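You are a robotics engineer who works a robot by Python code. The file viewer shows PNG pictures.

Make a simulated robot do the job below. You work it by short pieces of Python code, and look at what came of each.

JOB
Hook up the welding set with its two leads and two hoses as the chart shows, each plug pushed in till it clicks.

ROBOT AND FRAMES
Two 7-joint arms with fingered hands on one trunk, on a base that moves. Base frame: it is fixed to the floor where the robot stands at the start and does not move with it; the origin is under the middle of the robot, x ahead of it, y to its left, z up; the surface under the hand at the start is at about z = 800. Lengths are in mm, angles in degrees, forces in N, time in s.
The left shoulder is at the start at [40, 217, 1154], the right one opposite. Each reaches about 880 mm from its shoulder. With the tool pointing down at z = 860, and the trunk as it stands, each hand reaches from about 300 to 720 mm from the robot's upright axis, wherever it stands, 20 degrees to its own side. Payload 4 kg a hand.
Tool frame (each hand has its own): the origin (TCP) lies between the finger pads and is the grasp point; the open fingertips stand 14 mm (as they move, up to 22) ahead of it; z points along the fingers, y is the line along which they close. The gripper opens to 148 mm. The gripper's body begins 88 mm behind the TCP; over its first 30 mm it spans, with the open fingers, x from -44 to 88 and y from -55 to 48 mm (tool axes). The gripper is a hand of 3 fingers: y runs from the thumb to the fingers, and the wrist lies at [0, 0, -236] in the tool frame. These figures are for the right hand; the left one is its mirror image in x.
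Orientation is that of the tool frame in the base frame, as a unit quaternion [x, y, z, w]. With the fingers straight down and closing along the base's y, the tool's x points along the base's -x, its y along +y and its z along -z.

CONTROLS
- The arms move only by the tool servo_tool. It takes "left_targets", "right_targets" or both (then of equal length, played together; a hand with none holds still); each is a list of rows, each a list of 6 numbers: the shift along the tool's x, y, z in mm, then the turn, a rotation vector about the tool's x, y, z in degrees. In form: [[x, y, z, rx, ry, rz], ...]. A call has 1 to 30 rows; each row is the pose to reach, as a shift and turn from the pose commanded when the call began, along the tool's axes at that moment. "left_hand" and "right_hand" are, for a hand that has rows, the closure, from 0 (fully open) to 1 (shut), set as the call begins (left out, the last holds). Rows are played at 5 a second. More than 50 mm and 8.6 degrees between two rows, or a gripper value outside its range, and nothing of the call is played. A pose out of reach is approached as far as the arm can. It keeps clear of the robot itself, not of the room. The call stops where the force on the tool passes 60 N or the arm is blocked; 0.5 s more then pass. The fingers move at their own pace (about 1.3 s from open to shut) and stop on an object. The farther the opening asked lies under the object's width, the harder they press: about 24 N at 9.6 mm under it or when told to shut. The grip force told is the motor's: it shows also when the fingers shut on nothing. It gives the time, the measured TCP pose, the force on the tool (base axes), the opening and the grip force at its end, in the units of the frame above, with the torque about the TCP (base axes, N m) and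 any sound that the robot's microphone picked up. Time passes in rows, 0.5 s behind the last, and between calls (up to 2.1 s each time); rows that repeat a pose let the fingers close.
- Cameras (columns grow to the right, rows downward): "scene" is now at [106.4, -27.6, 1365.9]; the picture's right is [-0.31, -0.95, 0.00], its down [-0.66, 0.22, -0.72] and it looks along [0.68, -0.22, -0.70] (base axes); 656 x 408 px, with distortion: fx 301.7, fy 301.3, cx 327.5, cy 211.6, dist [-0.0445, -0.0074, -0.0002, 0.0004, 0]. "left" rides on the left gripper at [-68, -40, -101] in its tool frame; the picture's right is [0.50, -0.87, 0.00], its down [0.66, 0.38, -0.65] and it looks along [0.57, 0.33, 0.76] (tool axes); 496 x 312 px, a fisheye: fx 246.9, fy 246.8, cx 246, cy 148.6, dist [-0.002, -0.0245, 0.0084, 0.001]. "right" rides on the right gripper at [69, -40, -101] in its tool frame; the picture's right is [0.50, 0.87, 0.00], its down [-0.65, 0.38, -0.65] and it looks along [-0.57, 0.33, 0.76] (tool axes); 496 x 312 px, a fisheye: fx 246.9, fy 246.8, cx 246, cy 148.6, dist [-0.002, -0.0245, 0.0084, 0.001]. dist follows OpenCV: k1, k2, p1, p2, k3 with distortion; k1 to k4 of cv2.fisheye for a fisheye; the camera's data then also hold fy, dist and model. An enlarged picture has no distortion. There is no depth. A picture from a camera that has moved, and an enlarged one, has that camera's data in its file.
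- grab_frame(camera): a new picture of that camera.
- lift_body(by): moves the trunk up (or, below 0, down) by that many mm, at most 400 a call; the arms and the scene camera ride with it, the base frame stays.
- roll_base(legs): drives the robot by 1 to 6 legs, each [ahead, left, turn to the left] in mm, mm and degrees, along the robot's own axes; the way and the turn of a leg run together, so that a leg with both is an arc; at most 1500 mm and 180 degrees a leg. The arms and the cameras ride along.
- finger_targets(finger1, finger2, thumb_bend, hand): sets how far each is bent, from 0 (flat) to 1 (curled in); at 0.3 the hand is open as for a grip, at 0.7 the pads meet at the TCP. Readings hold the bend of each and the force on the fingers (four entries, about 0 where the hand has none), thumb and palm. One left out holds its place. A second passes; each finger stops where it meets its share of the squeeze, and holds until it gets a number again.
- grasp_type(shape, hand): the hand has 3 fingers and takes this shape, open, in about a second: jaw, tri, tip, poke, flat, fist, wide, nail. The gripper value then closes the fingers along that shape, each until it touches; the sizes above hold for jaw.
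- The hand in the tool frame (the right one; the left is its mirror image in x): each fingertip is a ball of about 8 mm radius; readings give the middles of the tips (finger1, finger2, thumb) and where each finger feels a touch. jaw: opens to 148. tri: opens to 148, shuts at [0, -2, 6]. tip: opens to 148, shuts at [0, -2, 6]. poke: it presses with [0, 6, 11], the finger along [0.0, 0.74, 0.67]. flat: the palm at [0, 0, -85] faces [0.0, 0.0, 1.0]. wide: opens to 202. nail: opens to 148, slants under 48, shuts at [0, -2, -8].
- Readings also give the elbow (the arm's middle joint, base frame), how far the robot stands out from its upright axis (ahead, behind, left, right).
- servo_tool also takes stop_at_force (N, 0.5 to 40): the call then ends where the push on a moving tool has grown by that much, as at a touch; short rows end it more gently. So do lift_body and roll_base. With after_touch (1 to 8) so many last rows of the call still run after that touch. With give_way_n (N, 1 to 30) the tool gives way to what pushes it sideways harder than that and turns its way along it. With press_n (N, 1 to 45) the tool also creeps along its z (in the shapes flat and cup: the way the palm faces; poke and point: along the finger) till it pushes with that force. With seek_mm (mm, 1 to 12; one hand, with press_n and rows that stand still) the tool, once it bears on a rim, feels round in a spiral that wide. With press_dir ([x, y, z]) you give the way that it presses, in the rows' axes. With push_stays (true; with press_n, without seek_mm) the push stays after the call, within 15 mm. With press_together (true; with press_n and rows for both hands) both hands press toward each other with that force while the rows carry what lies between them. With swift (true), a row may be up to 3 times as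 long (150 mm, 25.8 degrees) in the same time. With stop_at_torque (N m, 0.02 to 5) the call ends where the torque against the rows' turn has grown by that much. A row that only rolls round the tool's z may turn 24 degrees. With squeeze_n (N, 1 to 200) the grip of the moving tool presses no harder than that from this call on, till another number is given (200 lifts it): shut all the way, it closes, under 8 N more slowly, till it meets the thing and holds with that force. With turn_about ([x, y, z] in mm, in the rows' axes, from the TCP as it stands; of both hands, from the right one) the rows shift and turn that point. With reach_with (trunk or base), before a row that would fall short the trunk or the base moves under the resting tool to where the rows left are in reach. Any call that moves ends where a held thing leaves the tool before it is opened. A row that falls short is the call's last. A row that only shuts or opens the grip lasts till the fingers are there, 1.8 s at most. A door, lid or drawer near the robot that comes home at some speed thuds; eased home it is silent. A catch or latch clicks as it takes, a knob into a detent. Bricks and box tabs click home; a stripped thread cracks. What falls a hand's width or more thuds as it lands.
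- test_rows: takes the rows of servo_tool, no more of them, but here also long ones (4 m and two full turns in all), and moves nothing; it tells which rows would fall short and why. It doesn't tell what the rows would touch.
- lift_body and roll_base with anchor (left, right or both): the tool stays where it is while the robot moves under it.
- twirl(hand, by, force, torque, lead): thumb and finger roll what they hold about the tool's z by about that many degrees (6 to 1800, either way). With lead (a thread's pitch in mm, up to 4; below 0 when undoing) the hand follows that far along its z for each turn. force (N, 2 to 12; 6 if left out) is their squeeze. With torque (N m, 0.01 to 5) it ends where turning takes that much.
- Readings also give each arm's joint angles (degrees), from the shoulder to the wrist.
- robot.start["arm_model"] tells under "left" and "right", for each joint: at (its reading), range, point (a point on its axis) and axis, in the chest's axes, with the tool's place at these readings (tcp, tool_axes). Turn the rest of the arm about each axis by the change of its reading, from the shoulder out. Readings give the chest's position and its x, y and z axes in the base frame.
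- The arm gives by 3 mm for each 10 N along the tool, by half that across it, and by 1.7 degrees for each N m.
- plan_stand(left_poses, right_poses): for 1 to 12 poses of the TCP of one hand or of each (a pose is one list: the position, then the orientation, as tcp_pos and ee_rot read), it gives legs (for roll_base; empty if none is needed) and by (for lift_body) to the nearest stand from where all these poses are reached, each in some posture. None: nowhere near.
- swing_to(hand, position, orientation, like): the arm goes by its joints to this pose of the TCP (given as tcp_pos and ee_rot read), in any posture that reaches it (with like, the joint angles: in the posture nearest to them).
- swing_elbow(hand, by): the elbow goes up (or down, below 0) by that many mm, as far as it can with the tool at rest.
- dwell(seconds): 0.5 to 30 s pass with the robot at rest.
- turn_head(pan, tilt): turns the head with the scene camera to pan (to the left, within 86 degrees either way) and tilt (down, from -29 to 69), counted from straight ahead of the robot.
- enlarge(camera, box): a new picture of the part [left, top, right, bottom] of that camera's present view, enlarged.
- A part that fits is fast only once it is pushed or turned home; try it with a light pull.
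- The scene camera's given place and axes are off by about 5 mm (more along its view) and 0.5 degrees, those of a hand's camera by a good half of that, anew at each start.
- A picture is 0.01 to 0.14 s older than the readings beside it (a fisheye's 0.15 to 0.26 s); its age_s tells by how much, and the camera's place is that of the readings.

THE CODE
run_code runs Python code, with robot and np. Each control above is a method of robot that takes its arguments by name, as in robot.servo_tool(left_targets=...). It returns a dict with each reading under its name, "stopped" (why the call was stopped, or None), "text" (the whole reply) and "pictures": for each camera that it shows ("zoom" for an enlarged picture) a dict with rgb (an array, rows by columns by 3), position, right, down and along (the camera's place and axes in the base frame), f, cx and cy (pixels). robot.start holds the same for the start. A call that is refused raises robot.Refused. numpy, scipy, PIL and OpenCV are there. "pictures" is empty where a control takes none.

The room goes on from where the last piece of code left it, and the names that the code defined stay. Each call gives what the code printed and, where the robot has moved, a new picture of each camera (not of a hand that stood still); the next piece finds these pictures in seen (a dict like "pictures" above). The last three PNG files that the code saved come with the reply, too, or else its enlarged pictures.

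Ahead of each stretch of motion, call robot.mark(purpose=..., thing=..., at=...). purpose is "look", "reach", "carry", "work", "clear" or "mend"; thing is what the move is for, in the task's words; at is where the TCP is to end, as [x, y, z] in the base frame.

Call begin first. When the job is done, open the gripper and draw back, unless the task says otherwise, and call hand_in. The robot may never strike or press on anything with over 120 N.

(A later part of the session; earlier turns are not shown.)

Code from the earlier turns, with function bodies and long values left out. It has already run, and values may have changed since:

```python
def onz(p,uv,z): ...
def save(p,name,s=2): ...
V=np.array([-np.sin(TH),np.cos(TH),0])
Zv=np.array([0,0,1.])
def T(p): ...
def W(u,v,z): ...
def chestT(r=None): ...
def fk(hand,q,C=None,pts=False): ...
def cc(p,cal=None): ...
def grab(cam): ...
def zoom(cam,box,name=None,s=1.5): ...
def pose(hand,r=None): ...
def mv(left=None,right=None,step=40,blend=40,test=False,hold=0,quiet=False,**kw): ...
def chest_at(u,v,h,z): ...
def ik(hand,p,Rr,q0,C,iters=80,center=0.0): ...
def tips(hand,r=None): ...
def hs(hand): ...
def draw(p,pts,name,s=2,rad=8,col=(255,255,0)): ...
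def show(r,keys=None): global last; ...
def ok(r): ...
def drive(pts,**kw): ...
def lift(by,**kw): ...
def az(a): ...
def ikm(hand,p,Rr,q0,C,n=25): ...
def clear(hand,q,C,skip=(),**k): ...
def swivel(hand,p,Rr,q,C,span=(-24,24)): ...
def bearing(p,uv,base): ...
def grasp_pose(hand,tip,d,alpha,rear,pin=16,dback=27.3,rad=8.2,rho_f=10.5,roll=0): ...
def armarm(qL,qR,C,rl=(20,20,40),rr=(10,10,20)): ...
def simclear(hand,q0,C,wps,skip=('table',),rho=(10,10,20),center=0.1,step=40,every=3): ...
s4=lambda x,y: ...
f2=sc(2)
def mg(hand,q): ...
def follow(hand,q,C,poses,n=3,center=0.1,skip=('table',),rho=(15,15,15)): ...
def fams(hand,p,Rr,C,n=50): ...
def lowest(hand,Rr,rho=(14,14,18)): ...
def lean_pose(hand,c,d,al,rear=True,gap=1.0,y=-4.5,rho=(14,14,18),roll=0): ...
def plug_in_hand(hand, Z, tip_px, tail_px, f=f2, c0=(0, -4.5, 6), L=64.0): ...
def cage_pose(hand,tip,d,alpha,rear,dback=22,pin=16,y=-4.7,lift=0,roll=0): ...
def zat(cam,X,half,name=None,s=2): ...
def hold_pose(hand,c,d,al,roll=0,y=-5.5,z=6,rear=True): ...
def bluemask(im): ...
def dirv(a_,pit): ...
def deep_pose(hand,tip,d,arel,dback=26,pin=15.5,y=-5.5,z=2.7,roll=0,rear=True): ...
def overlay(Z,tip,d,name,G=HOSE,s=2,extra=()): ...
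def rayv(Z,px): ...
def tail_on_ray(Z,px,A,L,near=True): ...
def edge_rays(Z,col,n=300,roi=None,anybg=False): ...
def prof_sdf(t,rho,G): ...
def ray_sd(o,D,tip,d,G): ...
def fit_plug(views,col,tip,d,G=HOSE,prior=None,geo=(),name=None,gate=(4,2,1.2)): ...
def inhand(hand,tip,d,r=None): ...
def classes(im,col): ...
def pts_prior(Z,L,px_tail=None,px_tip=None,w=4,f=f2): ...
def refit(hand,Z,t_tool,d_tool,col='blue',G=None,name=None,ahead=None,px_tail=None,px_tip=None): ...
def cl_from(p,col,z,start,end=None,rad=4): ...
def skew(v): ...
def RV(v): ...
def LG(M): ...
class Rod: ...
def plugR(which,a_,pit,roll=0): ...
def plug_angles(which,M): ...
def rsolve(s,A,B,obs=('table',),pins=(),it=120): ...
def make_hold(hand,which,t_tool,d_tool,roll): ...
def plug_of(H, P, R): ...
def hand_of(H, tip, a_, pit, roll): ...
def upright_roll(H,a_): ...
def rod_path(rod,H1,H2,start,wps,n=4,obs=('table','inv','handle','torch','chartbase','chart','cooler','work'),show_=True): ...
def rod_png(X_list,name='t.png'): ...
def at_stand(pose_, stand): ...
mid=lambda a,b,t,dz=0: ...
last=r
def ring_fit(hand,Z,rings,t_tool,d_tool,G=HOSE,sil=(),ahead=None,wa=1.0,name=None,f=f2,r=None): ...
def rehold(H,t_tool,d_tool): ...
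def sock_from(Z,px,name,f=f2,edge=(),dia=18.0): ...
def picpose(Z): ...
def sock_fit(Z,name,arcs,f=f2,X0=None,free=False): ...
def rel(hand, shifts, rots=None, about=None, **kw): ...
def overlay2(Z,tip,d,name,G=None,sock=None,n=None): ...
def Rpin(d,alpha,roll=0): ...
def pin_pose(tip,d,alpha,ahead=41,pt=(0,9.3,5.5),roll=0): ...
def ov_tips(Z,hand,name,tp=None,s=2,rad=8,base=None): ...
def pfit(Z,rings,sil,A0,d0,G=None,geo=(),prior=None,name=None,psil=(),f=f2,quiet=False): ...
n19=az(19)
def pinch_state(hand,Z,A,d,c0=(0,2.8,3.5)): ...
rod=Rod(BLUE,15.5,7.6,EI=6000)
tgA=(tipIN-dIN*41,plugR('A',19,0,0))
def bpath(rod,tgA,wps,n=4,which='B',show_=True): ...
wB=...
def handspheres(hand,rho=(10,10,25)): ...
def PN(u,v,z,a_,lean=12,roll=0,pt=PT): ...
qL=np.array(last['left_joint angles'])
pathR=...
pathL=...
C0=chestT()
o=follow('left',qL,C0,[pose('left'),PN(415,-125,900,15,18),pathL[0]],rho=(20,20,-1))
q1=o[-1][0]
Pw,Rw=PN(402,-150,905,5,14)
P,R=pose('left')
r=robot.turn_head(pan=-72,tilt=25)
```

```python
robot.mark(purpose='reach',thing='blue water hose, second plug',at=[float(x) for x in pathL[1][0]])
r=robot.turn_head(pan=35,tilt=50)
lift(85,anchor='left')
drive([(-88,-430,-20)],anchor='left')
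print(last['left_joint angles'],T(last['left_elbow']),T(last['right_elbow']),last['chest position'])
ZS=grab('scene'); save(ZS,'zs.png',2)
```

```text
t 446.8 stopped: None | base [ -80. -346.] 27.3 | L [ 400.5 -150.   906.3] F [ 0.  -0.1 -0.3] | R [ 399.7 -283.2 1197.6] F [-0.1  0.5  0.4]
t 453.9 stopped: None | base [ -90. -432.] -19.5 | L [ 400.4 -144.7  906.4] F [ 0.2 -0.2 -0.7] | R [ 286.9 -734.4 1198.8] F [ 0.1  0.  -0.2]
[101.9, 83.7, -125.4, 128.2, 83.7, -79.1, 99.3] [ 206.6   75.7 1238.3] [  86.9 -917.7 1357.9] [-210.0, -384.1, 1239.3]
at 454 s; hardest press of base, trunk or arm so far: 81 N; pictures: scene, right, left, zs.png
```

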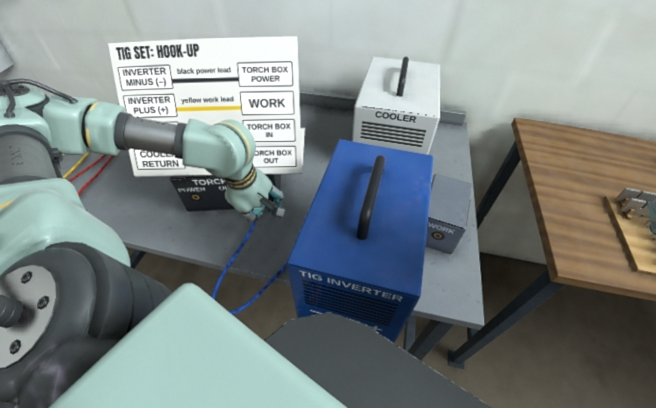

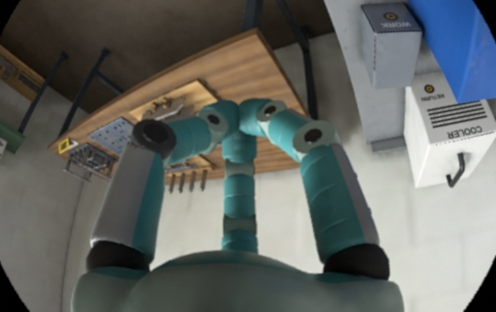

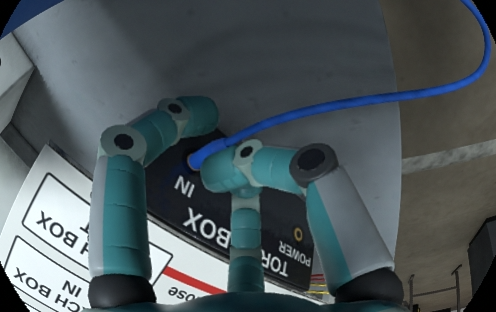

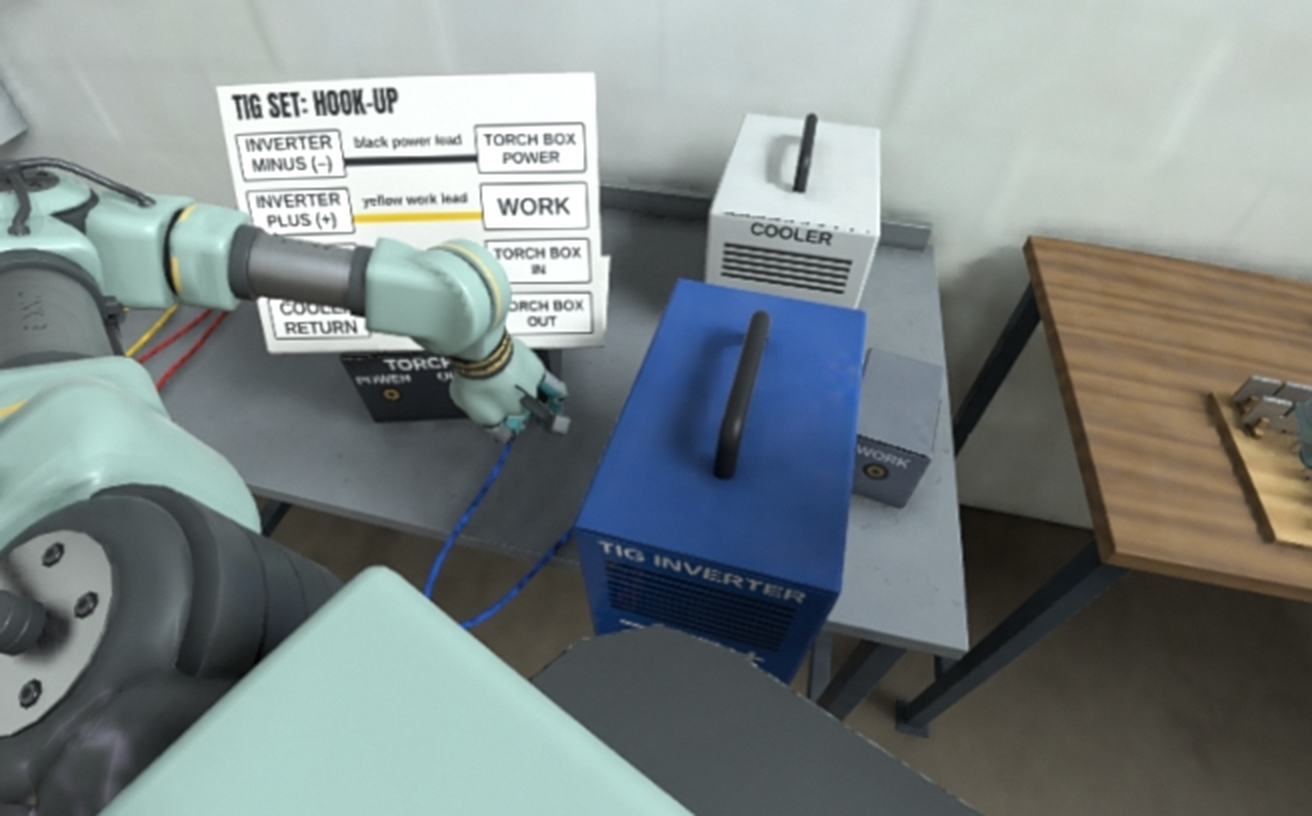

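```python
XB=rod.fk()[0]; print(XB[-6:].round())
C=chestT(); qL=np.array(last['left_joint angles'])
w1=PN(378,-226,845,-24,14,pt=(0,12,6))
simclear('left',qL,C,[w1],rho=(25,25,-1),step=30,every=2)
ok(mv(left=[w1],step=30,quiet=True))
ZL2=zoom('left',[100,0,400,300],'zl2.png',2)
draw(ZL2,[W(*x) for x in XB[-7:]],'zl2.png',rad=5)
```

```text
[[ 310. -202.  806.]
 [ 335. -213.  807.]
 [ 359. -224.  808.]
 [ 383. -236.  809.]
 [ 407. -250.  809.]
 [ 462. -282.  809.]]
0 tcp [ 392. -154.  901.] err 0 q [  99.   83. -124.  129.   81.  -77.   97.] mg 15 elb [ 214.   75. 1233.] [(52, 'inv', 'cam'), (73, 'chart', 'finger')]
2 tcp [ 376. -196.  868.] err 0 q [  90.   77. -123.  130.   72.  -70.   90.] mg 14 elb [ 243.   56. 1223.] [(30, 'inv', 'cam'), (93, 'torch', 'finger')]
4 tcp [ 366. -221.  848.] err 0 q [  85.   73. -122.  130.   67.  -67.   85.] mg 14 elb [ 260.   41. 1211.] [(16, 'inv', 'finger'), (106, 'torch', 'finger')]
worst (16, 'inv', 'finger', 4)
left at [ 362.9 -223.1  849.7] err [-3.2 -2.4  1.8] deg 0.3 elbow [ 259.8   39.2 1216. ] q [88.9, 73.4, -126.0, 131.5, 66.8, -66.9, 86.1]
at 456 s; hardest press of base, trunk or arm so far: 81 N; pictures: scene, left, zl2.png
```

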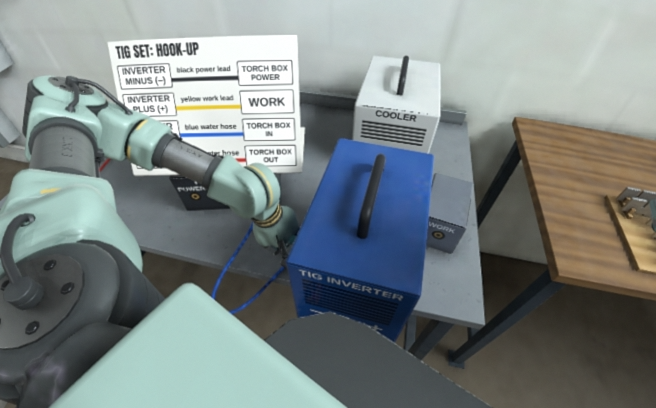

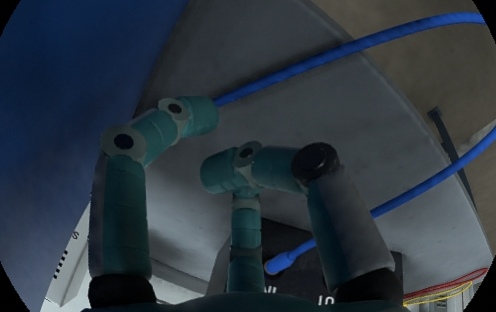

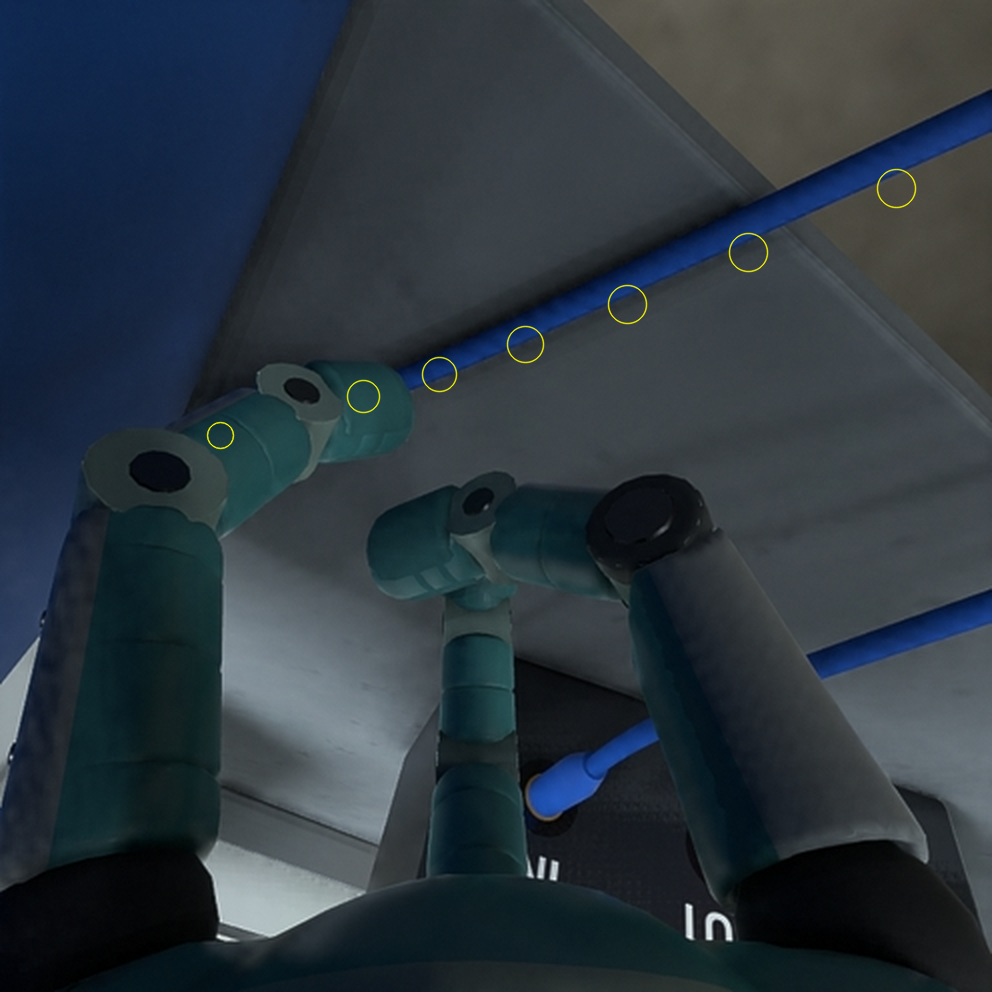

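```python
for p_ in [(420,376),(525,325),(627,273),(748,212)]: print(T(onz(cc(ZL2),f2(*p_),805.5)))
for p_ in [(210,365),(290,165),(345,15)]: print('inv',T(onz(cc(ZL2),f2(*p_),801)))
print([T(t) for t in tips('left')])
```

```text
[ 390.8 -239.7  805.5]
[ 356.8 -227.   805.5]
[ 330.2 -217.6  805.5]
[ 305.1 -208.7  805.5]
inv [ 441.6 -294.7  801. ]
inv [ 363.6 -293.9  801. ]
inv [ 329.4 -294.4  801. ]
[array([ 366.8, -248.7,  847.6]), array([ 384. , -209.4,  846.8]), array([ 374.4, -228.3,  871.9])]
at 456 s; hardest press of base, trunk or arm so far: 81 N; pictures: none, as the robot has not moved
```

```python
pt=(0,12.8,5.8); zf=811.8
wps=[PN(376,-230,zf+8,-24,13,pt=pt),PN(377,-229,zf,-24,12,pt=pt),PN(386,-214,zf,-21,12,pt=pt),PN(410,-208,zf,-17,12,pt=pt),PN(432,-208,zf,-15,12,pt=pt)]
robot.mark(purpose='reach',thing='blue water hose, second plug',at=[float(x) for x in wps[-1][0]])
r=mv(left=wps,step=10,blend=6,quiet=True); print(r['stopped']); hs('left'); print([T(t) for t in tips('left')])
ZL2=zoom('left',[150,60,310,220],'zl2.png',2)
```

```text
left at [ 420.1 -204.   814.1] err [ 1.4  0.4 -0.7] deg 0.1 elbow [ 281.7   20.8 1205.5] q [85.6, 68.7, -124.2, 116.2, 72.0, -60.3, 83.1]
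None
   left w 15.4 F 0.1 bend [0.61, 0.61, 0.88] ff [0.0, 0.1, 0.1, 0.0, 0.0, 0.0] tips [[-21.7, 13.1, 5.5], [21.2, 12.5, 6.1], [-0.2, 16.0, -15.6]] force [ 0.2  0.1 -0.2] tq [0.01, 0.02, 0.01]
[array([ 427.9, -228.6,  811.4]), array([ 438.6, -187. ,  810.7]), array([ 432. , -207.4,  832.7])]
at 459 s; hardest press of base, trunk or arm so far: 81 N; pictures: scene, left, zl2.png
```

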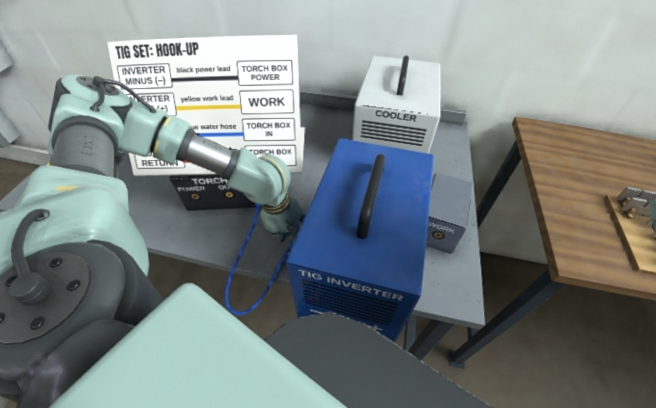

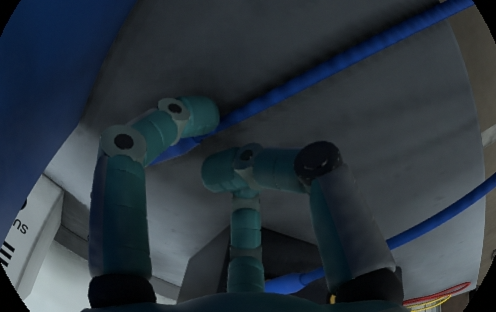

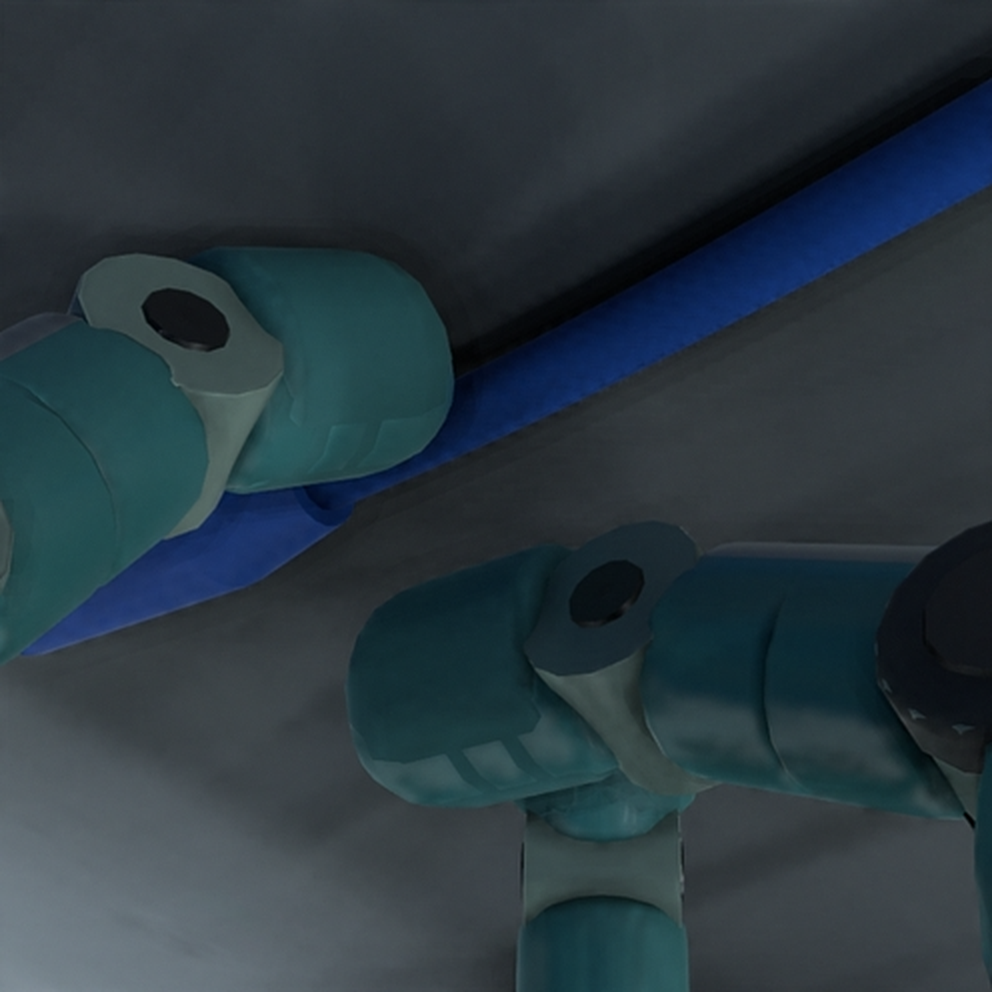

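```python
rings={'tail':[(294,490),(305,510),(328,526)],'cone':[(255,585)],'face':[(24,656)]}
sil=[(200,602),(100,635),(50,650)]
P,R=pose('left',picpose(ZL2))
A,d,g=pfit(ZL2,rings,sil,W(500,-230,811),dirv(-15,2),name='o.png',prior=lambda A_,d_:[(A_-d_*44)[2]-809.3,8*(d_[2]-0.05)])
cB=A-d*(g['pin']+26); print(T(cB),R.inv().apply(cB-P))
for p_ in [(500,405),(700,295),(950,155)]: print(T(onz(cc(ZL2),f2(*p_),805.5)))
```

```text
pfit rms 0.08 tip [ 507.2 -238.3  810.8] az -16.2 pitch 1.9 {}
[ 467.6 -226.8  809.4] [-9.5 48.8 15.1]
[ 426.6 -214.9  805.5]
[ 402.3 -212.1  805.5]
[ 378.  -209.5  805.5]
at 459 s; hardest press of base, trunk or arm so far: 81 N; pictures: o.png
```

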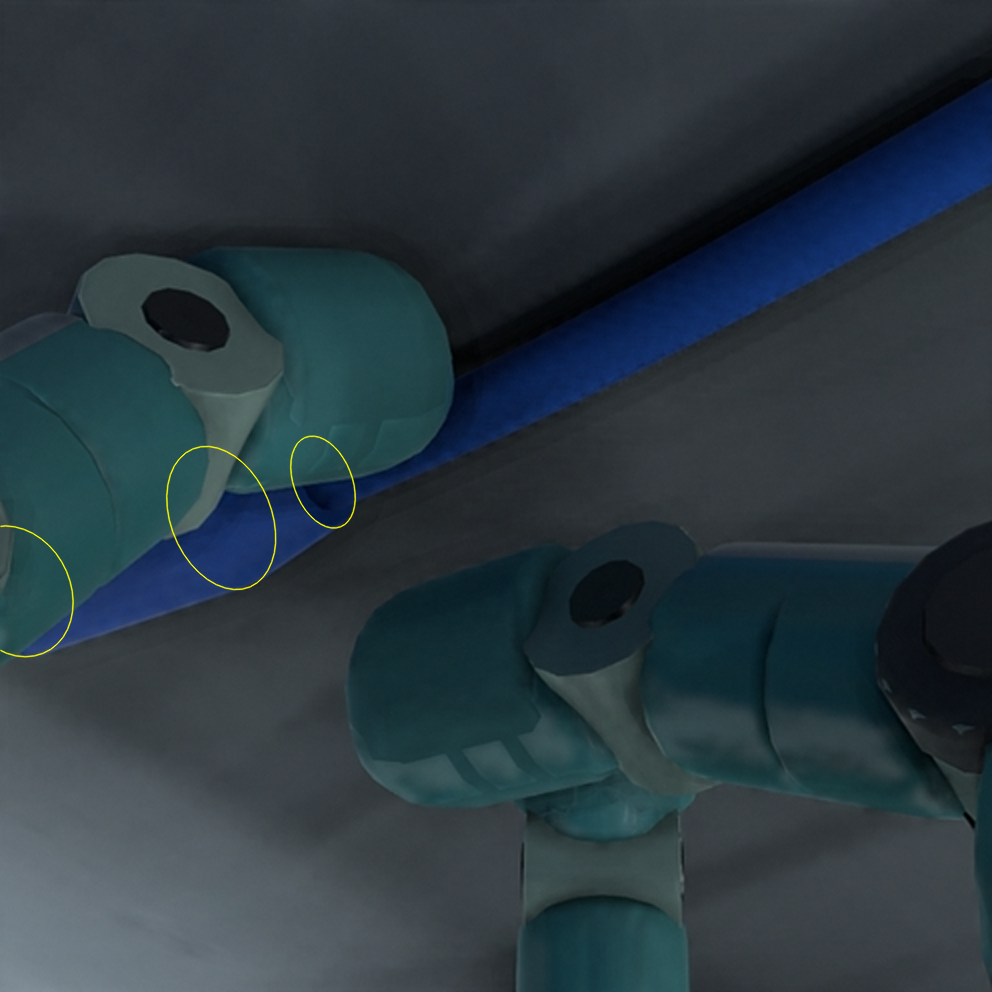

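```python
C=chestT(); qL=np.array(last['left_joint angles']); Pn=pose('left')[0]; off=(Pn-P)*0.5
Pg,Rg=pin_pose(cB+off+V*1.5,az(-23),13,ahead=0,pt=(0,7.5,6.6)); Pg[2]=814.4
w0=PN(445,-218,812.5,-21,13,pt=pt)
simclear('left',qL,C,[w0,(Pg,Rg)],rho=(24,24,-1),step=12,every=1)
```

```text
0 tcp [ 421. -205.  816.] err 0 q [  85.   68. -123.  115.   72.  -60.   81.] mg 24 elb [ 281.   21. 1204.] [(23, 'inv', 'cam'), (52, 'torch', 'finger')]
1 tcp [ 429. -210.  815.] err 0 q [  84.   68. -121.  114.   73.  -59.   77.] mg 26 elb [ 284.   17. 1202.] [(22, 'inv', 'cam'), (46, 'torch', 'finger')]
2 tcp [ 438. -214.  815.] err 0 q [  83.   67. -120.  112.   75.  -59.   74.] mg 27 elb [ 288.   13. 1201.] [(20, 'inv', 'cam'), (41, 'torch', 'finger')]
3 tcp [ 448. -218.  815.] err 0 q [  83.   66. -120.  110.   76.  -58.   71.] mg 27 elb [ 292.    8. 1199.] [(18, 'inv', 'finger'), (38, 'torch', 'finger')]
4 tcp [ 455. -220.  815.] err 0 q [  83.   65. -119.  108.   77.  -58.   69.] mg 28 elb [ 295.    5. 1199.] [(16, 'inv', 'finger'), (37, 'torch', 'finger')]
5 tcp [ 459. -222.  814.] err 0 q [  83.   65. -119.  108.   78.  -58.   68.] mg 28 elb [ 297.    3. 1198.] [(15, 'inv', 'finger'), (36, 'torch', 'finger')]
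worst (15, 'inv', 'finger', 5)
at 459 s; hardest press of base, trunk or arm so far: 81 N; pictures: none, as the robot has not moved
```

```python
r=mv(left=[w0,(Pg,Rg)],step=12,blend=6,quiet=True,squeeze_n=36); print(r['stopped']); hs('left'); print([T(t) for t in tips('left')])
ZL2=zoom('left',[175,80,305,190],'zl2.png',2)
```

```text
left at [ 461.4 -221.6  813.3] err [ 2.3 -0.  -1.1] deg 0.4 elbow [ 299.8   -2.4 1207.5] q [85.8, 64.4, -122.9, 108.5, 76.3, -56.1, 69.6]
None
   left w 17.6 F 0.0 bend [0.61, 0.61, 0.88] ff [0.1, 0.0, 0.0, 0.1, 0.1, 0.0] tips [[-21.7, 13.1, 5.5], [21.2, 12.5, 6.1], [0.5, 16.1, -18.8]] force [ 0.2 -0.4  0. ] tq [0.03, -0.02, -0.02]
[array([ 465.9, -247. ,  810.8]), array([ 482.1, -207.3,  810.3]), array([ 472.1, -225.7,  835.3])]
at 460 s; hardest press of base, trunk or arm so far: 81 N; pictures: scene, left, zl2.png
```

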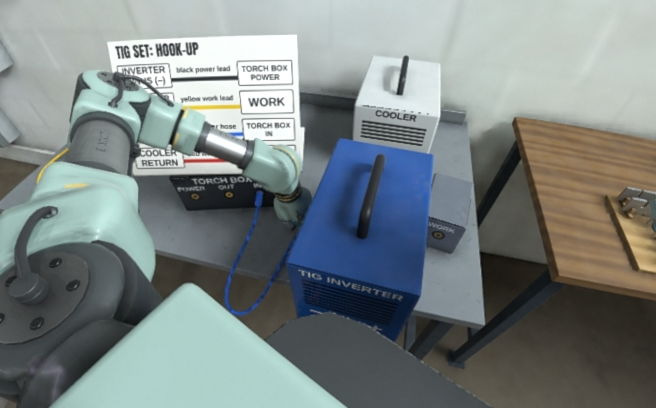

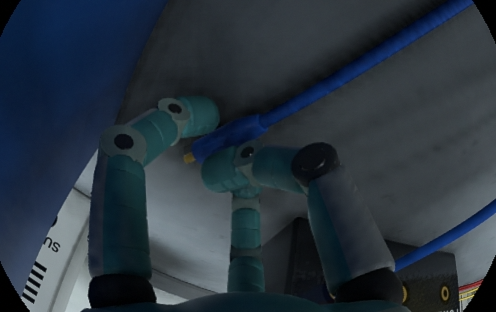

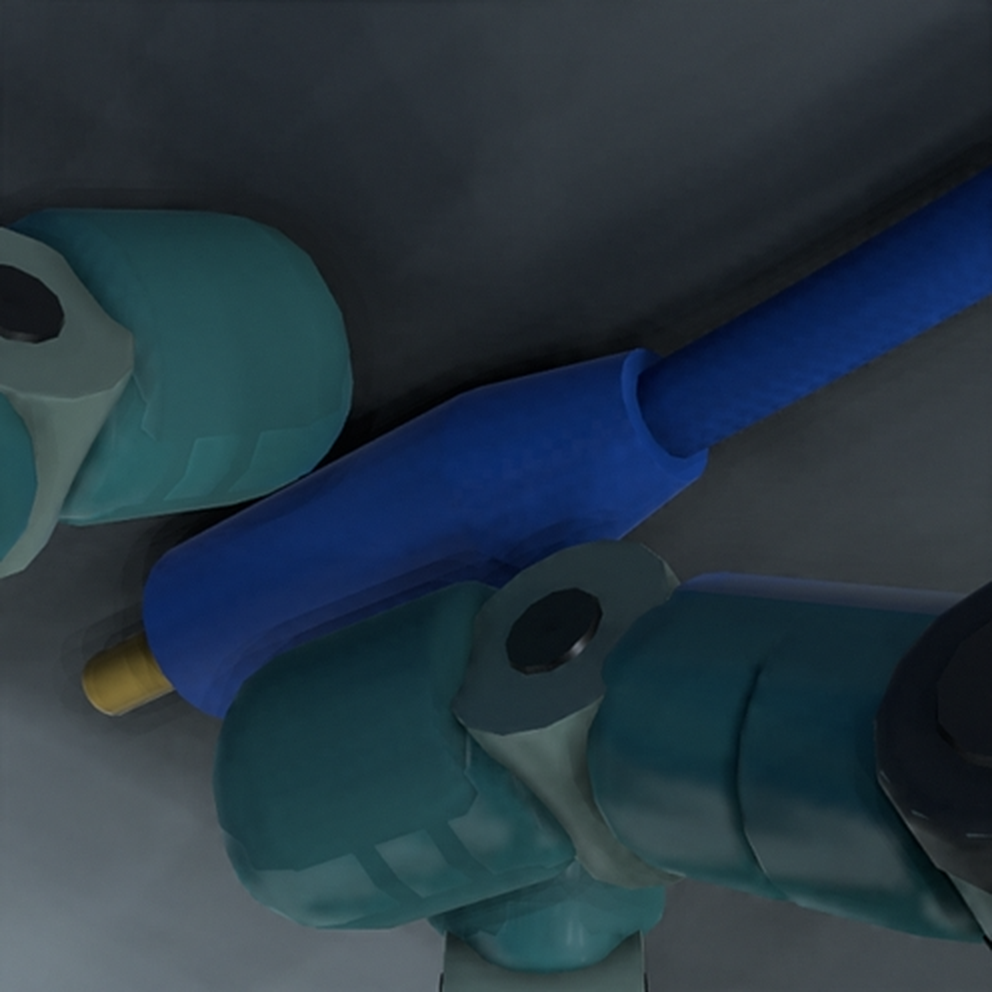

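```python
rings={'tail':[(636,350),(621,378),(627,420),(655,465),(690,483)],'face':[(165,553),(146,588),(148,640),(172,690),(205,713)],'cone':[(465,394)],'tip':[(82,680),(90,703),(110,716)]}
sil=[(220,522),(300,479),(400,426)]; psil=[(110,650),(135,636),(140,705),(165,695)]
P,R=pose('left',picpose(ZL2))
A,d,g=pfit(ZL2,rings,sil,A,d,psil=psil)
tt,dt,s_,pvt=pinch_state('left',ZL2,A,d,c0=(0,7.5,6.6)); print(T(P))
```

```text
pfit rms 0.12 tip [ 509.8 -239.1  811.7] az -14.8 pitch 1.3 {}
  in hand: tip [ 4.8 48.3 14.3] a_rel 11.6 yaw 7.9 ahead 41.8 pivot [-1.   7.8  5.9]
[ 461.5 -224.2  814.7]
at 460 s; hardest press of base, trunk or arm so far: 81 N; pictures: none, as the robot has not moved
```

```python
r=robot.finger_targets(finger1=0.82,finger2=0.82,hand='left'); show(r); hs('left'); print(last.get('left_touch'))
ZL2=zoom('left',[175,80,305,190],'zl2.png',2)
C=chestT(); qL=np.array(last['left_joint angles'])
carry=[PN(464,-224,900,-22),PN(480,-226,1020,-20),PN(530,-243,1044,-16),PN(600,-285,1034,-14),PN(645,-325,965,-9),PN(660,-342,885,0),PN(665,-345,862,4,13)]
simclear('left',qL,C,carry,rho=(16,16,-1),step=30,every=3)
```

```text
t 461.4 stopped: None | base [ -90. -431.] -19.5 | L [ 461.3 -221.6  813.1] F [-0.5  0.3  0.2] | R [ 287.  -734.6 1198.7] F [-0.3 -0.4 -0.5]
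   left w 11.2 F 10.6 bend [0.7, 0.69, 0.88] ff [10.4, 10.4, 0.1, 0.0, 0.1, 0.0] tips [[-13.1, 3.1, 1.2], [12.7, 3.1, 0.8], [0.4, 16.9, -16.5]] force [-0.5  0.3  0.2] tq [0.03, -0.02, 0.01]
[[-7.9, 2.1, 2.0], [7.6, 2.3, 3.8], None]
0 tcp [ 457. -221.  829.] err 0 q [  87.   65. -122.  110.   79.  -59.   69.] mg 25 elb [ 296.    6. 1210.] [(16, 'inv', 'cam'), (39, 'chart', 'finger')]
3 tcp [ 463. -223.  915.] err 0 q [  98.   69. -118.  114.   95.  -73.   68.] mg 29 elb [ 283.   20. 1243.] [(12, 'inv', 'cam'), (23, 'chart', 'finger')]
6 tcp [ 475. -225.  999.] err 0 q [ 110.   69. -116.  114.  109.  -85.   69.] mg 30 elb [ 278.   23. 1275.] [(15, 'inv', 'finger'), (54, 'chart', 'finger')]
9 tcp [ 537. -250. 1043.] err 0 q [ 112.   59. -114.   99.  118.  -88.   68.] mg 33 elb [ 312.  -23. 1301.] [(13, 'inv', 'finger'), (39, 'chart', 'finger')]
12 tcp [ 605. -293. 1020.] err 0 q [ 104.   47. -113.   79.  119.  -84.   62.] mg 34 elb [ 355.  -94. 1291.] [(30, 'inv', 'thumb'), (58, 'handle', 'cam')]
15 tcp [ 643. -327.  952.] err 0 q [  95.   37. -112.   63.  116.  -77.   61.] mg 35 elb [ 379. -155. 1250.] [(27, 'inv', 'cam'), (44, 'cooler', 'finger')]
18 tcp [ 659. -344.  876.] err 0 q [  86.   29. -113.   50.  114.  -70.   64.] mg 34 elb [ 386. -204. 1199.] [(33, 'cooler', 'finger'), (44, 'inv', 'fore')]
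19 tcp [ 661. -345.  865.] err 0 q [  85.   28. -113.   48.  113.  -69.   65.] mg 34 elb [ 385. -212. 1192.] [(30, 'cooler', 'finger'), (36, 'inv', 'fore')]
worst (11, 'inv', 'cam', 4)
at 461 s; hardest press of base, trunk or arm so far: 81 N; pictures: scene, left, zl2.png
```

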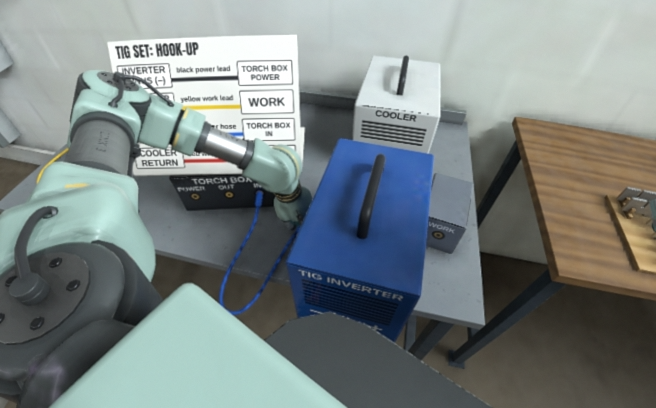

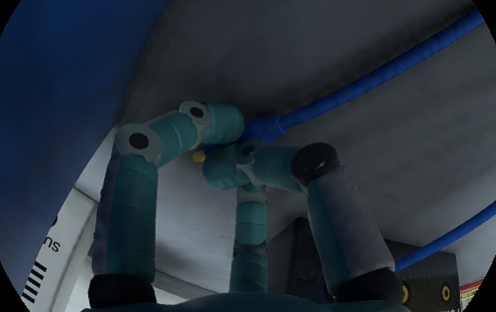

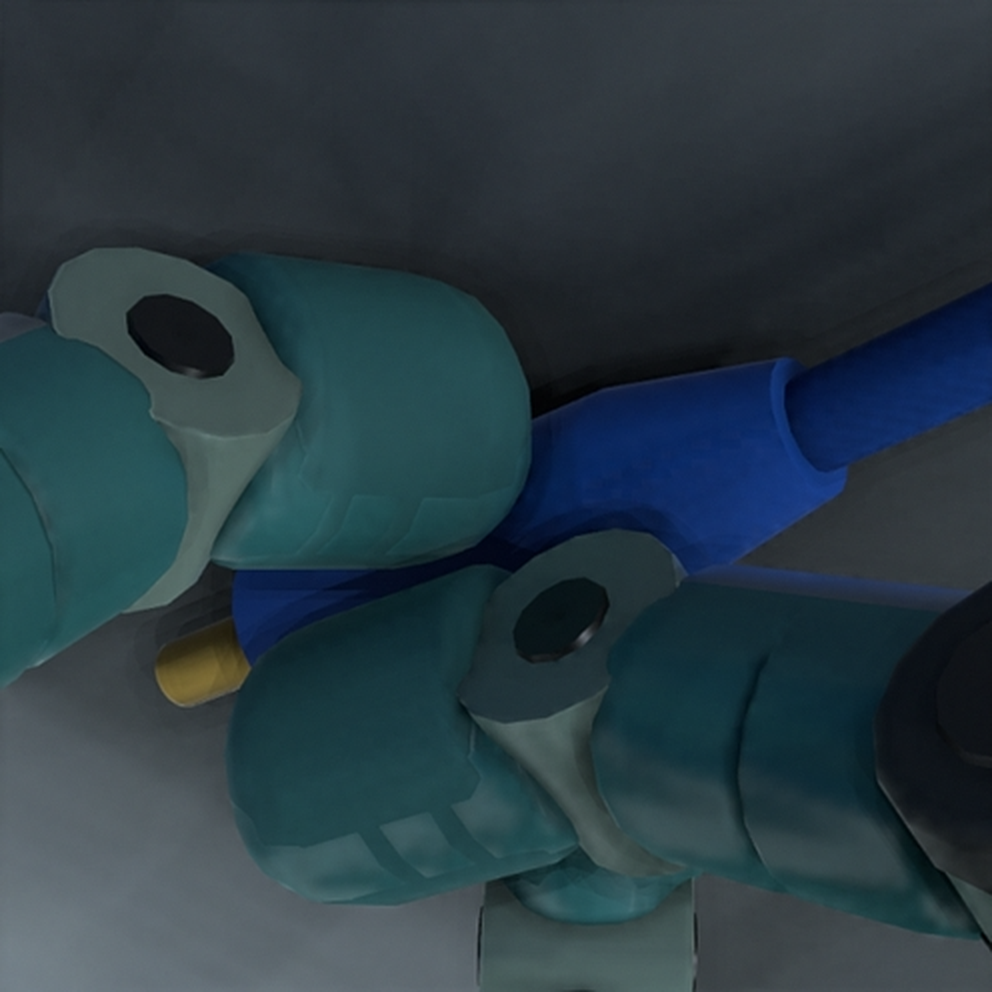

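```python
rings={'tail':[(783,358),(770,388),(776,432),(800,475),(835,497)],'face':[(233,575),(234,620),(250,663)],'cone':[(604,388)],'tip':[(155,668),(164,695),(186,708)]}
sil=[(545,414),(575,401)]; psil=[(190,636),(220,623),(215,697),(236,688)]
P,R=pose('left',picpose(ZL2))
A,d,g=pfit(ZL2,rings,sil,A,d,psil=psil,prior=lambda A_,d_:[0.5*(R.inv().apply(A_-d_*40-P)[0]-0.5)])
tt,dt,s_,pvt=pinch_state('left',ZL2,A,d,c0=(0,2.6,2)); print(T(P))
```

```text
pfit rms 0.12 tip [ 500.4 -235.6  813.2] az -17.4 pitch 0.4 {}
  in hand: tip [ 4.4 39.  10.3] a_rel 12.6 yaw 5.2 ahead 37.6 pivot [1.  2.5 2.1]
[ 461.5 -224.2  814.5]
at 461 s; hardest press of base, trunk or arm so far: 81 N; pictures: none, as the robot has not moved
```

```python
robot.mark(purpose='carry',thing='blue water hose to COOLER SUPPLY',at=[float(x) for x in carry[-1][0]])
r=mv(left=carry,step=28,blend=35,quiet=True); print(r['stopped'],r.get('heard')); hs('left'); print(last.get('left_touch'))
ZL2=zoom('left',[140,60,310,230],'zl2.png',2)
```

```text
left at [ 659.5 -346.3  864.1] err [-1.8 -1.1 -0.6] deg 0.4 elbow [ 384.2 -205.8 1202.9] q [85.1, 29.6, -113.7, 51.4, 111.5, -67.8, 67.2]
None None
   left w 12.7 F 12.0 bend [0.72, 0.68, 0.89] ff [11.8, 11.5, 0.0, 0.1, 0.0, 0.0] tips [[-11.1, -2.3, -1.1], [12.0, 5.8, 2.5], [-0.3, 17.5, -17.6]] force [-2.8  1.8  1.9] tq [-0.01, 0.06, -0.06]
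[[-5.7, -1.0, 3.3], [9.0, 4.2, 2.1], None]
at 466 s; hardest press of base, trunk or arm so far: 81 N; pictures: scene, left, zl2.png
```

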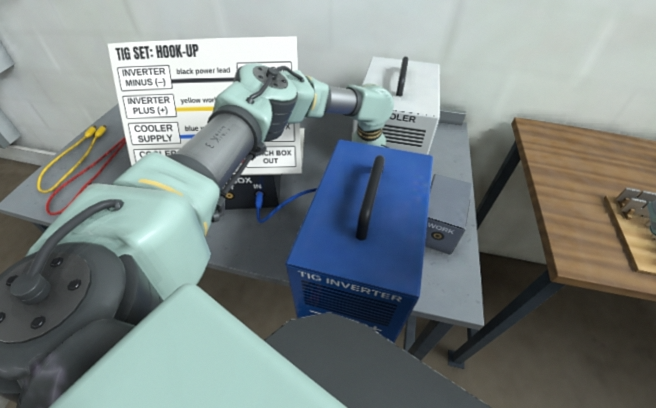

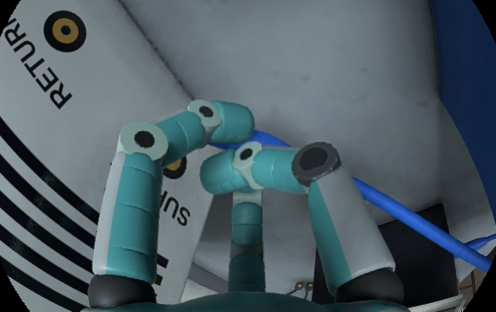

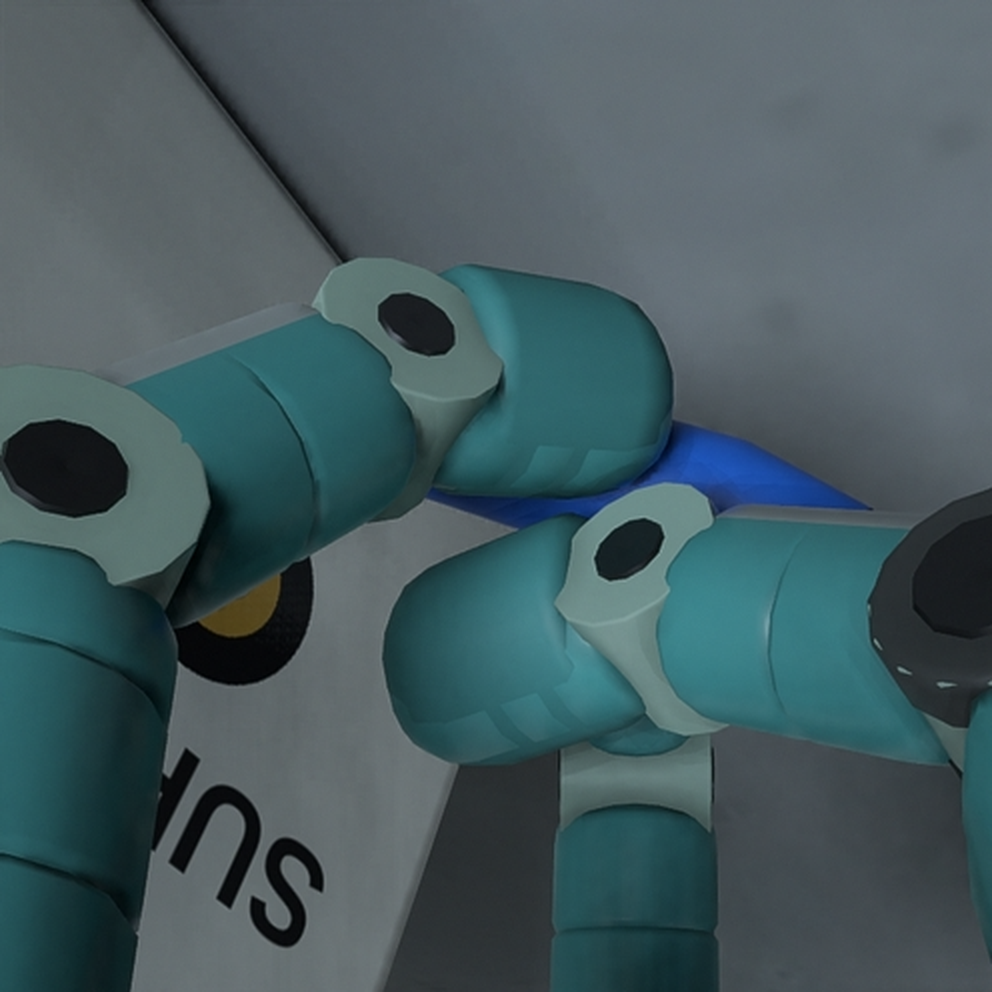

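```python
ZF=grab('left'); save(ZF,'zf.png',2.5)
ZS=zoom('scene',[230,90,430,240],'zs.png',2)
ZR=zoom('right',[340,0,496,156],'zr.png',2)
print(last['left_torque'],last['left_contact_force'])
```

```text
[-0.01, 0.06, -0.06] [-2.1, 2.5, 1.9]
at 466 s; hardest press of base, trunk or arm so far: 81 N; pictures: zf.png, zs.png, zr.png
```

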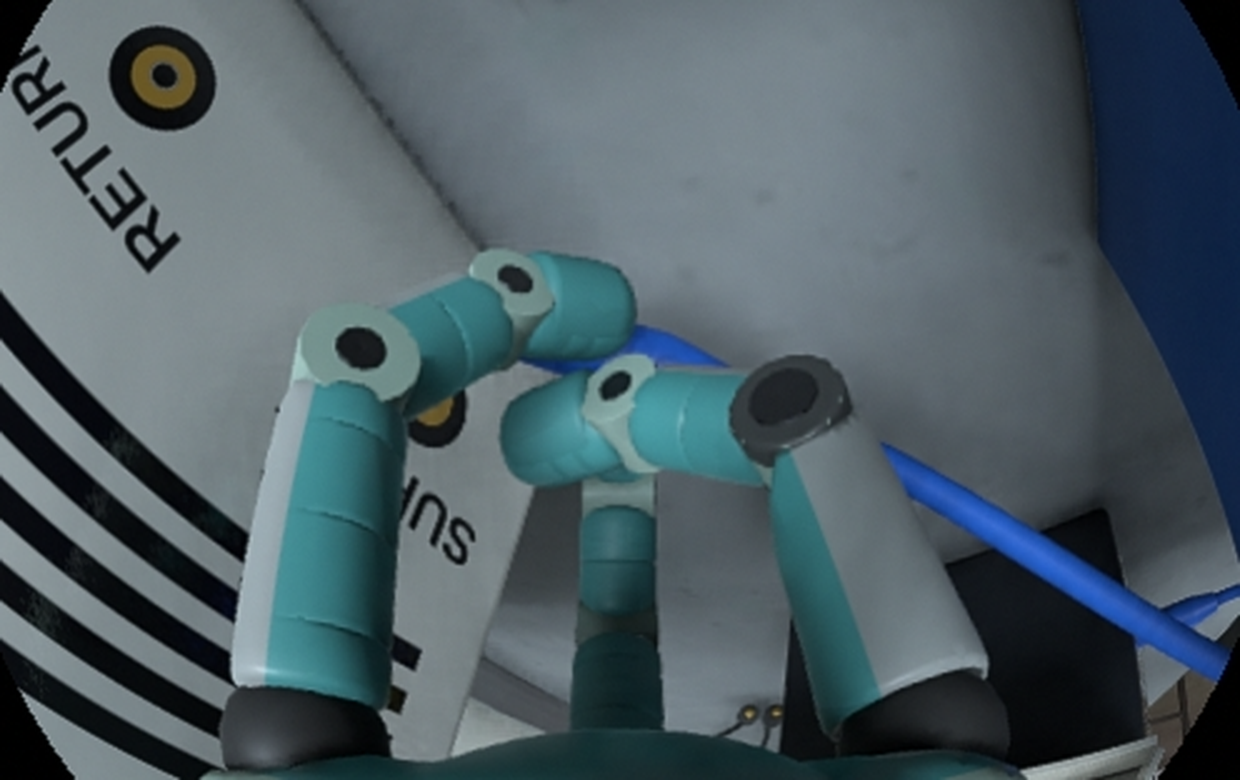

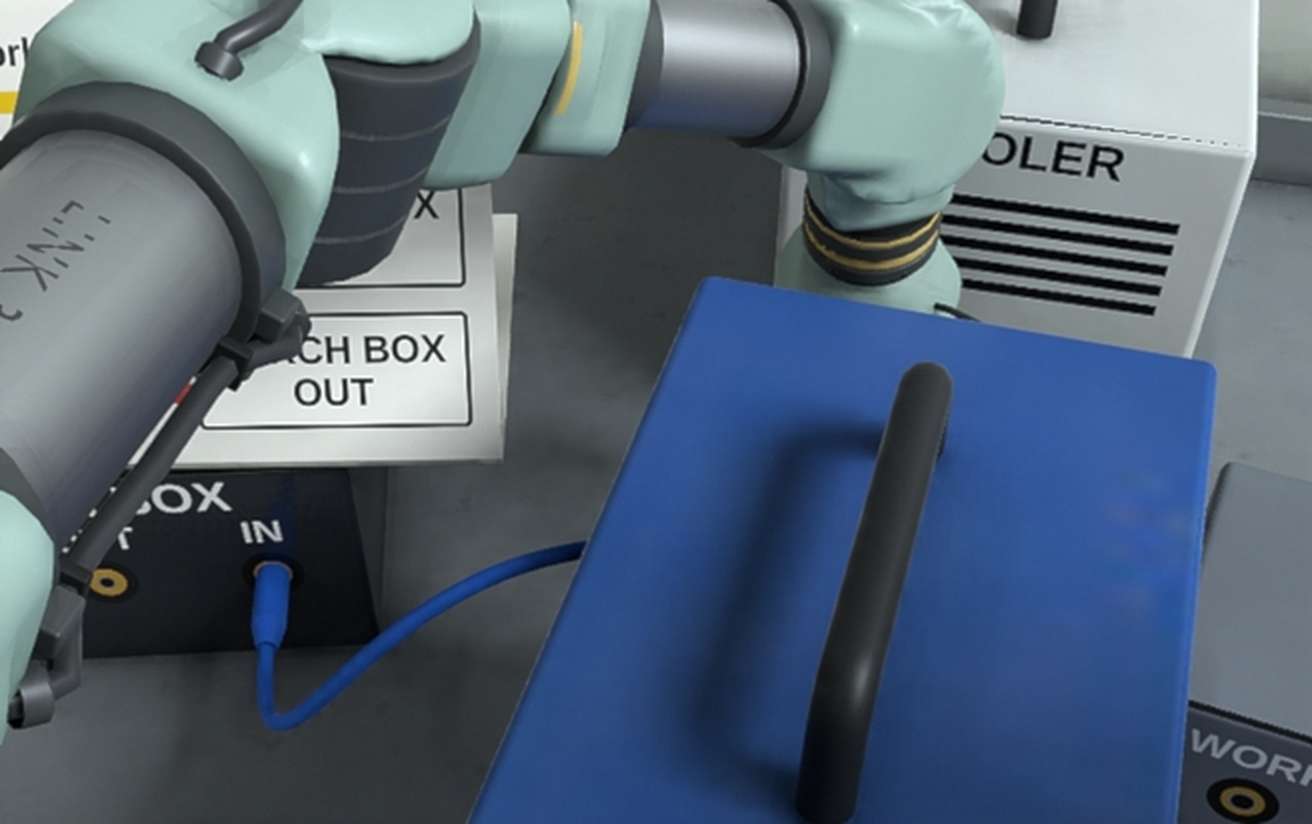

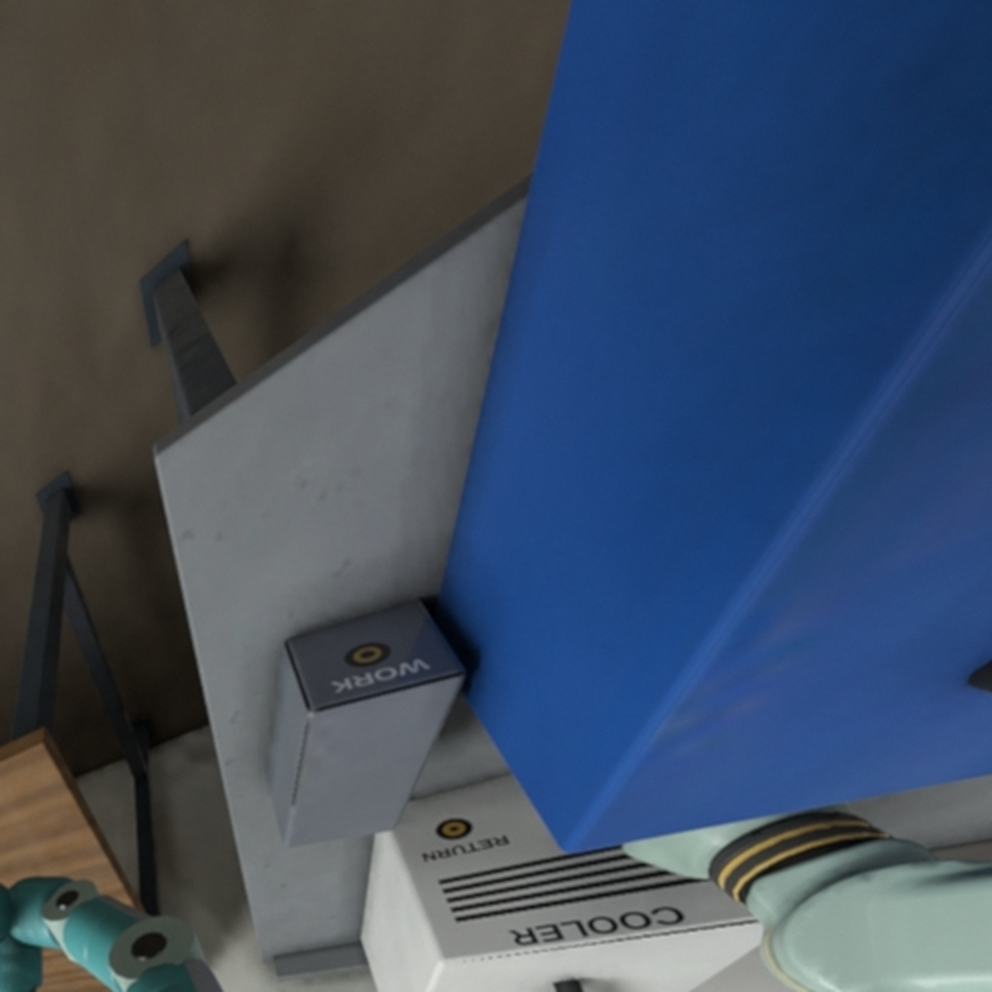

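```python
P,R=pose('left',picpose(ZL2)); n15=az(1.5); lf15=np.cross(Zv,n15)
rings={'cone':[(746,440)]}; sil=[(680,421),(712,430),(435,498),(480,514),(518,527)]
def prior(A_,d_):
    c=R.inv().apply(A_-d_*37.6-P); o,r_=rayv(ZL2,f2(868,508)); X_=A_-d_*62.7; w=X_-o; w=w-r_*(w@r_)
    o2,r2_=rayv(ZF,(1228/2.5,660/2.5))
    return np.r_[0.4*(c-np.array([1,1.6,2.2])),0.3*(np.linalg.norm(w)-4.9)]
for d0 in (dirv(-20,-10),dirv(-25,-25)):
    A,d,g=pfit(ZL2,rings,sil,P+R.apply([1,1.6,2.2])+d0*37.6,d0,prior=prior,name='o.png'); tt,dt,s_,pvt=pinch_state('left',ZL2,A,d,c0=(0,1.6,2))
Xsu=sock_fit(ZL2,'SUPPLY',{18:[(279,578),(274,610),(258,632),(235,638),(210,633)],30.2:[(309,560),(313,600),(303,645),(275,676),(238,685),(200,677),(178,660)]},free=True)
Xsu=sock_fit(ZL2,'SUPPLY',{18:[(279,578),(274,610),(258,632),(235,638),(210,633)],30.2:[(309,560),(313,600),(303,645),(275,676),(238,685),(200,677),(178,660)]},free=False)
r3,XS=bpath(rod,tgA,wB[:7]+[(665,-345,864,-20,-15)],show_=False)
draw(ZS,[W(*x) for x in XS[-1]],'o2.png',rad=4); draw(ZF,[W(*x) for x in XS[-1][10:]],'o3.png',s=2.5,rad=4); print(XS[-1][::2].round())
```

```text
pfit rms 0.15 tip [ 692.5 -367.2  858.2] az -36.1 pitch -6.0 {}
  in hand: tip [-22.2  28.8  11.9] a_rel 15.8 yaw -39.6 ahead 36.4 pivot [1.  2.5 2. ]
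pfit rms 0.15 tip [ 692.9 -366.4  857.5] az -34.8 pitch -7.2 {}
  in hand: tip [-21.5  29.1  12.8] a_rel 17.2 yaw -38.1 ahead 36.4 pivot [1.  2.5 2. ]
socket [ 725.1 -340.4  856.7] rms 0.20
socket [ 719.4 -344.7  860.9] rms 0.30
[[ 504.  -87.  860.]
 [ 421. -121.  862.]
 [ 382. -155.  877.]
 [ 363. -197.  906.]
 [ 365. -237.  941.]
 [ 387. -273.  974.]
 [ 434. -292.  971.]
 [ 479. -289.  940.]
 [ 525. -292.  913.]
 [ 572. -306.  892.]
 [ 620. -326.  877.]
 [ 702. -358.  853.]]
at 466 s; hardest press of base, trunk or arm so far: 81 N; pictures: o.png, o2.png, o3.png
```

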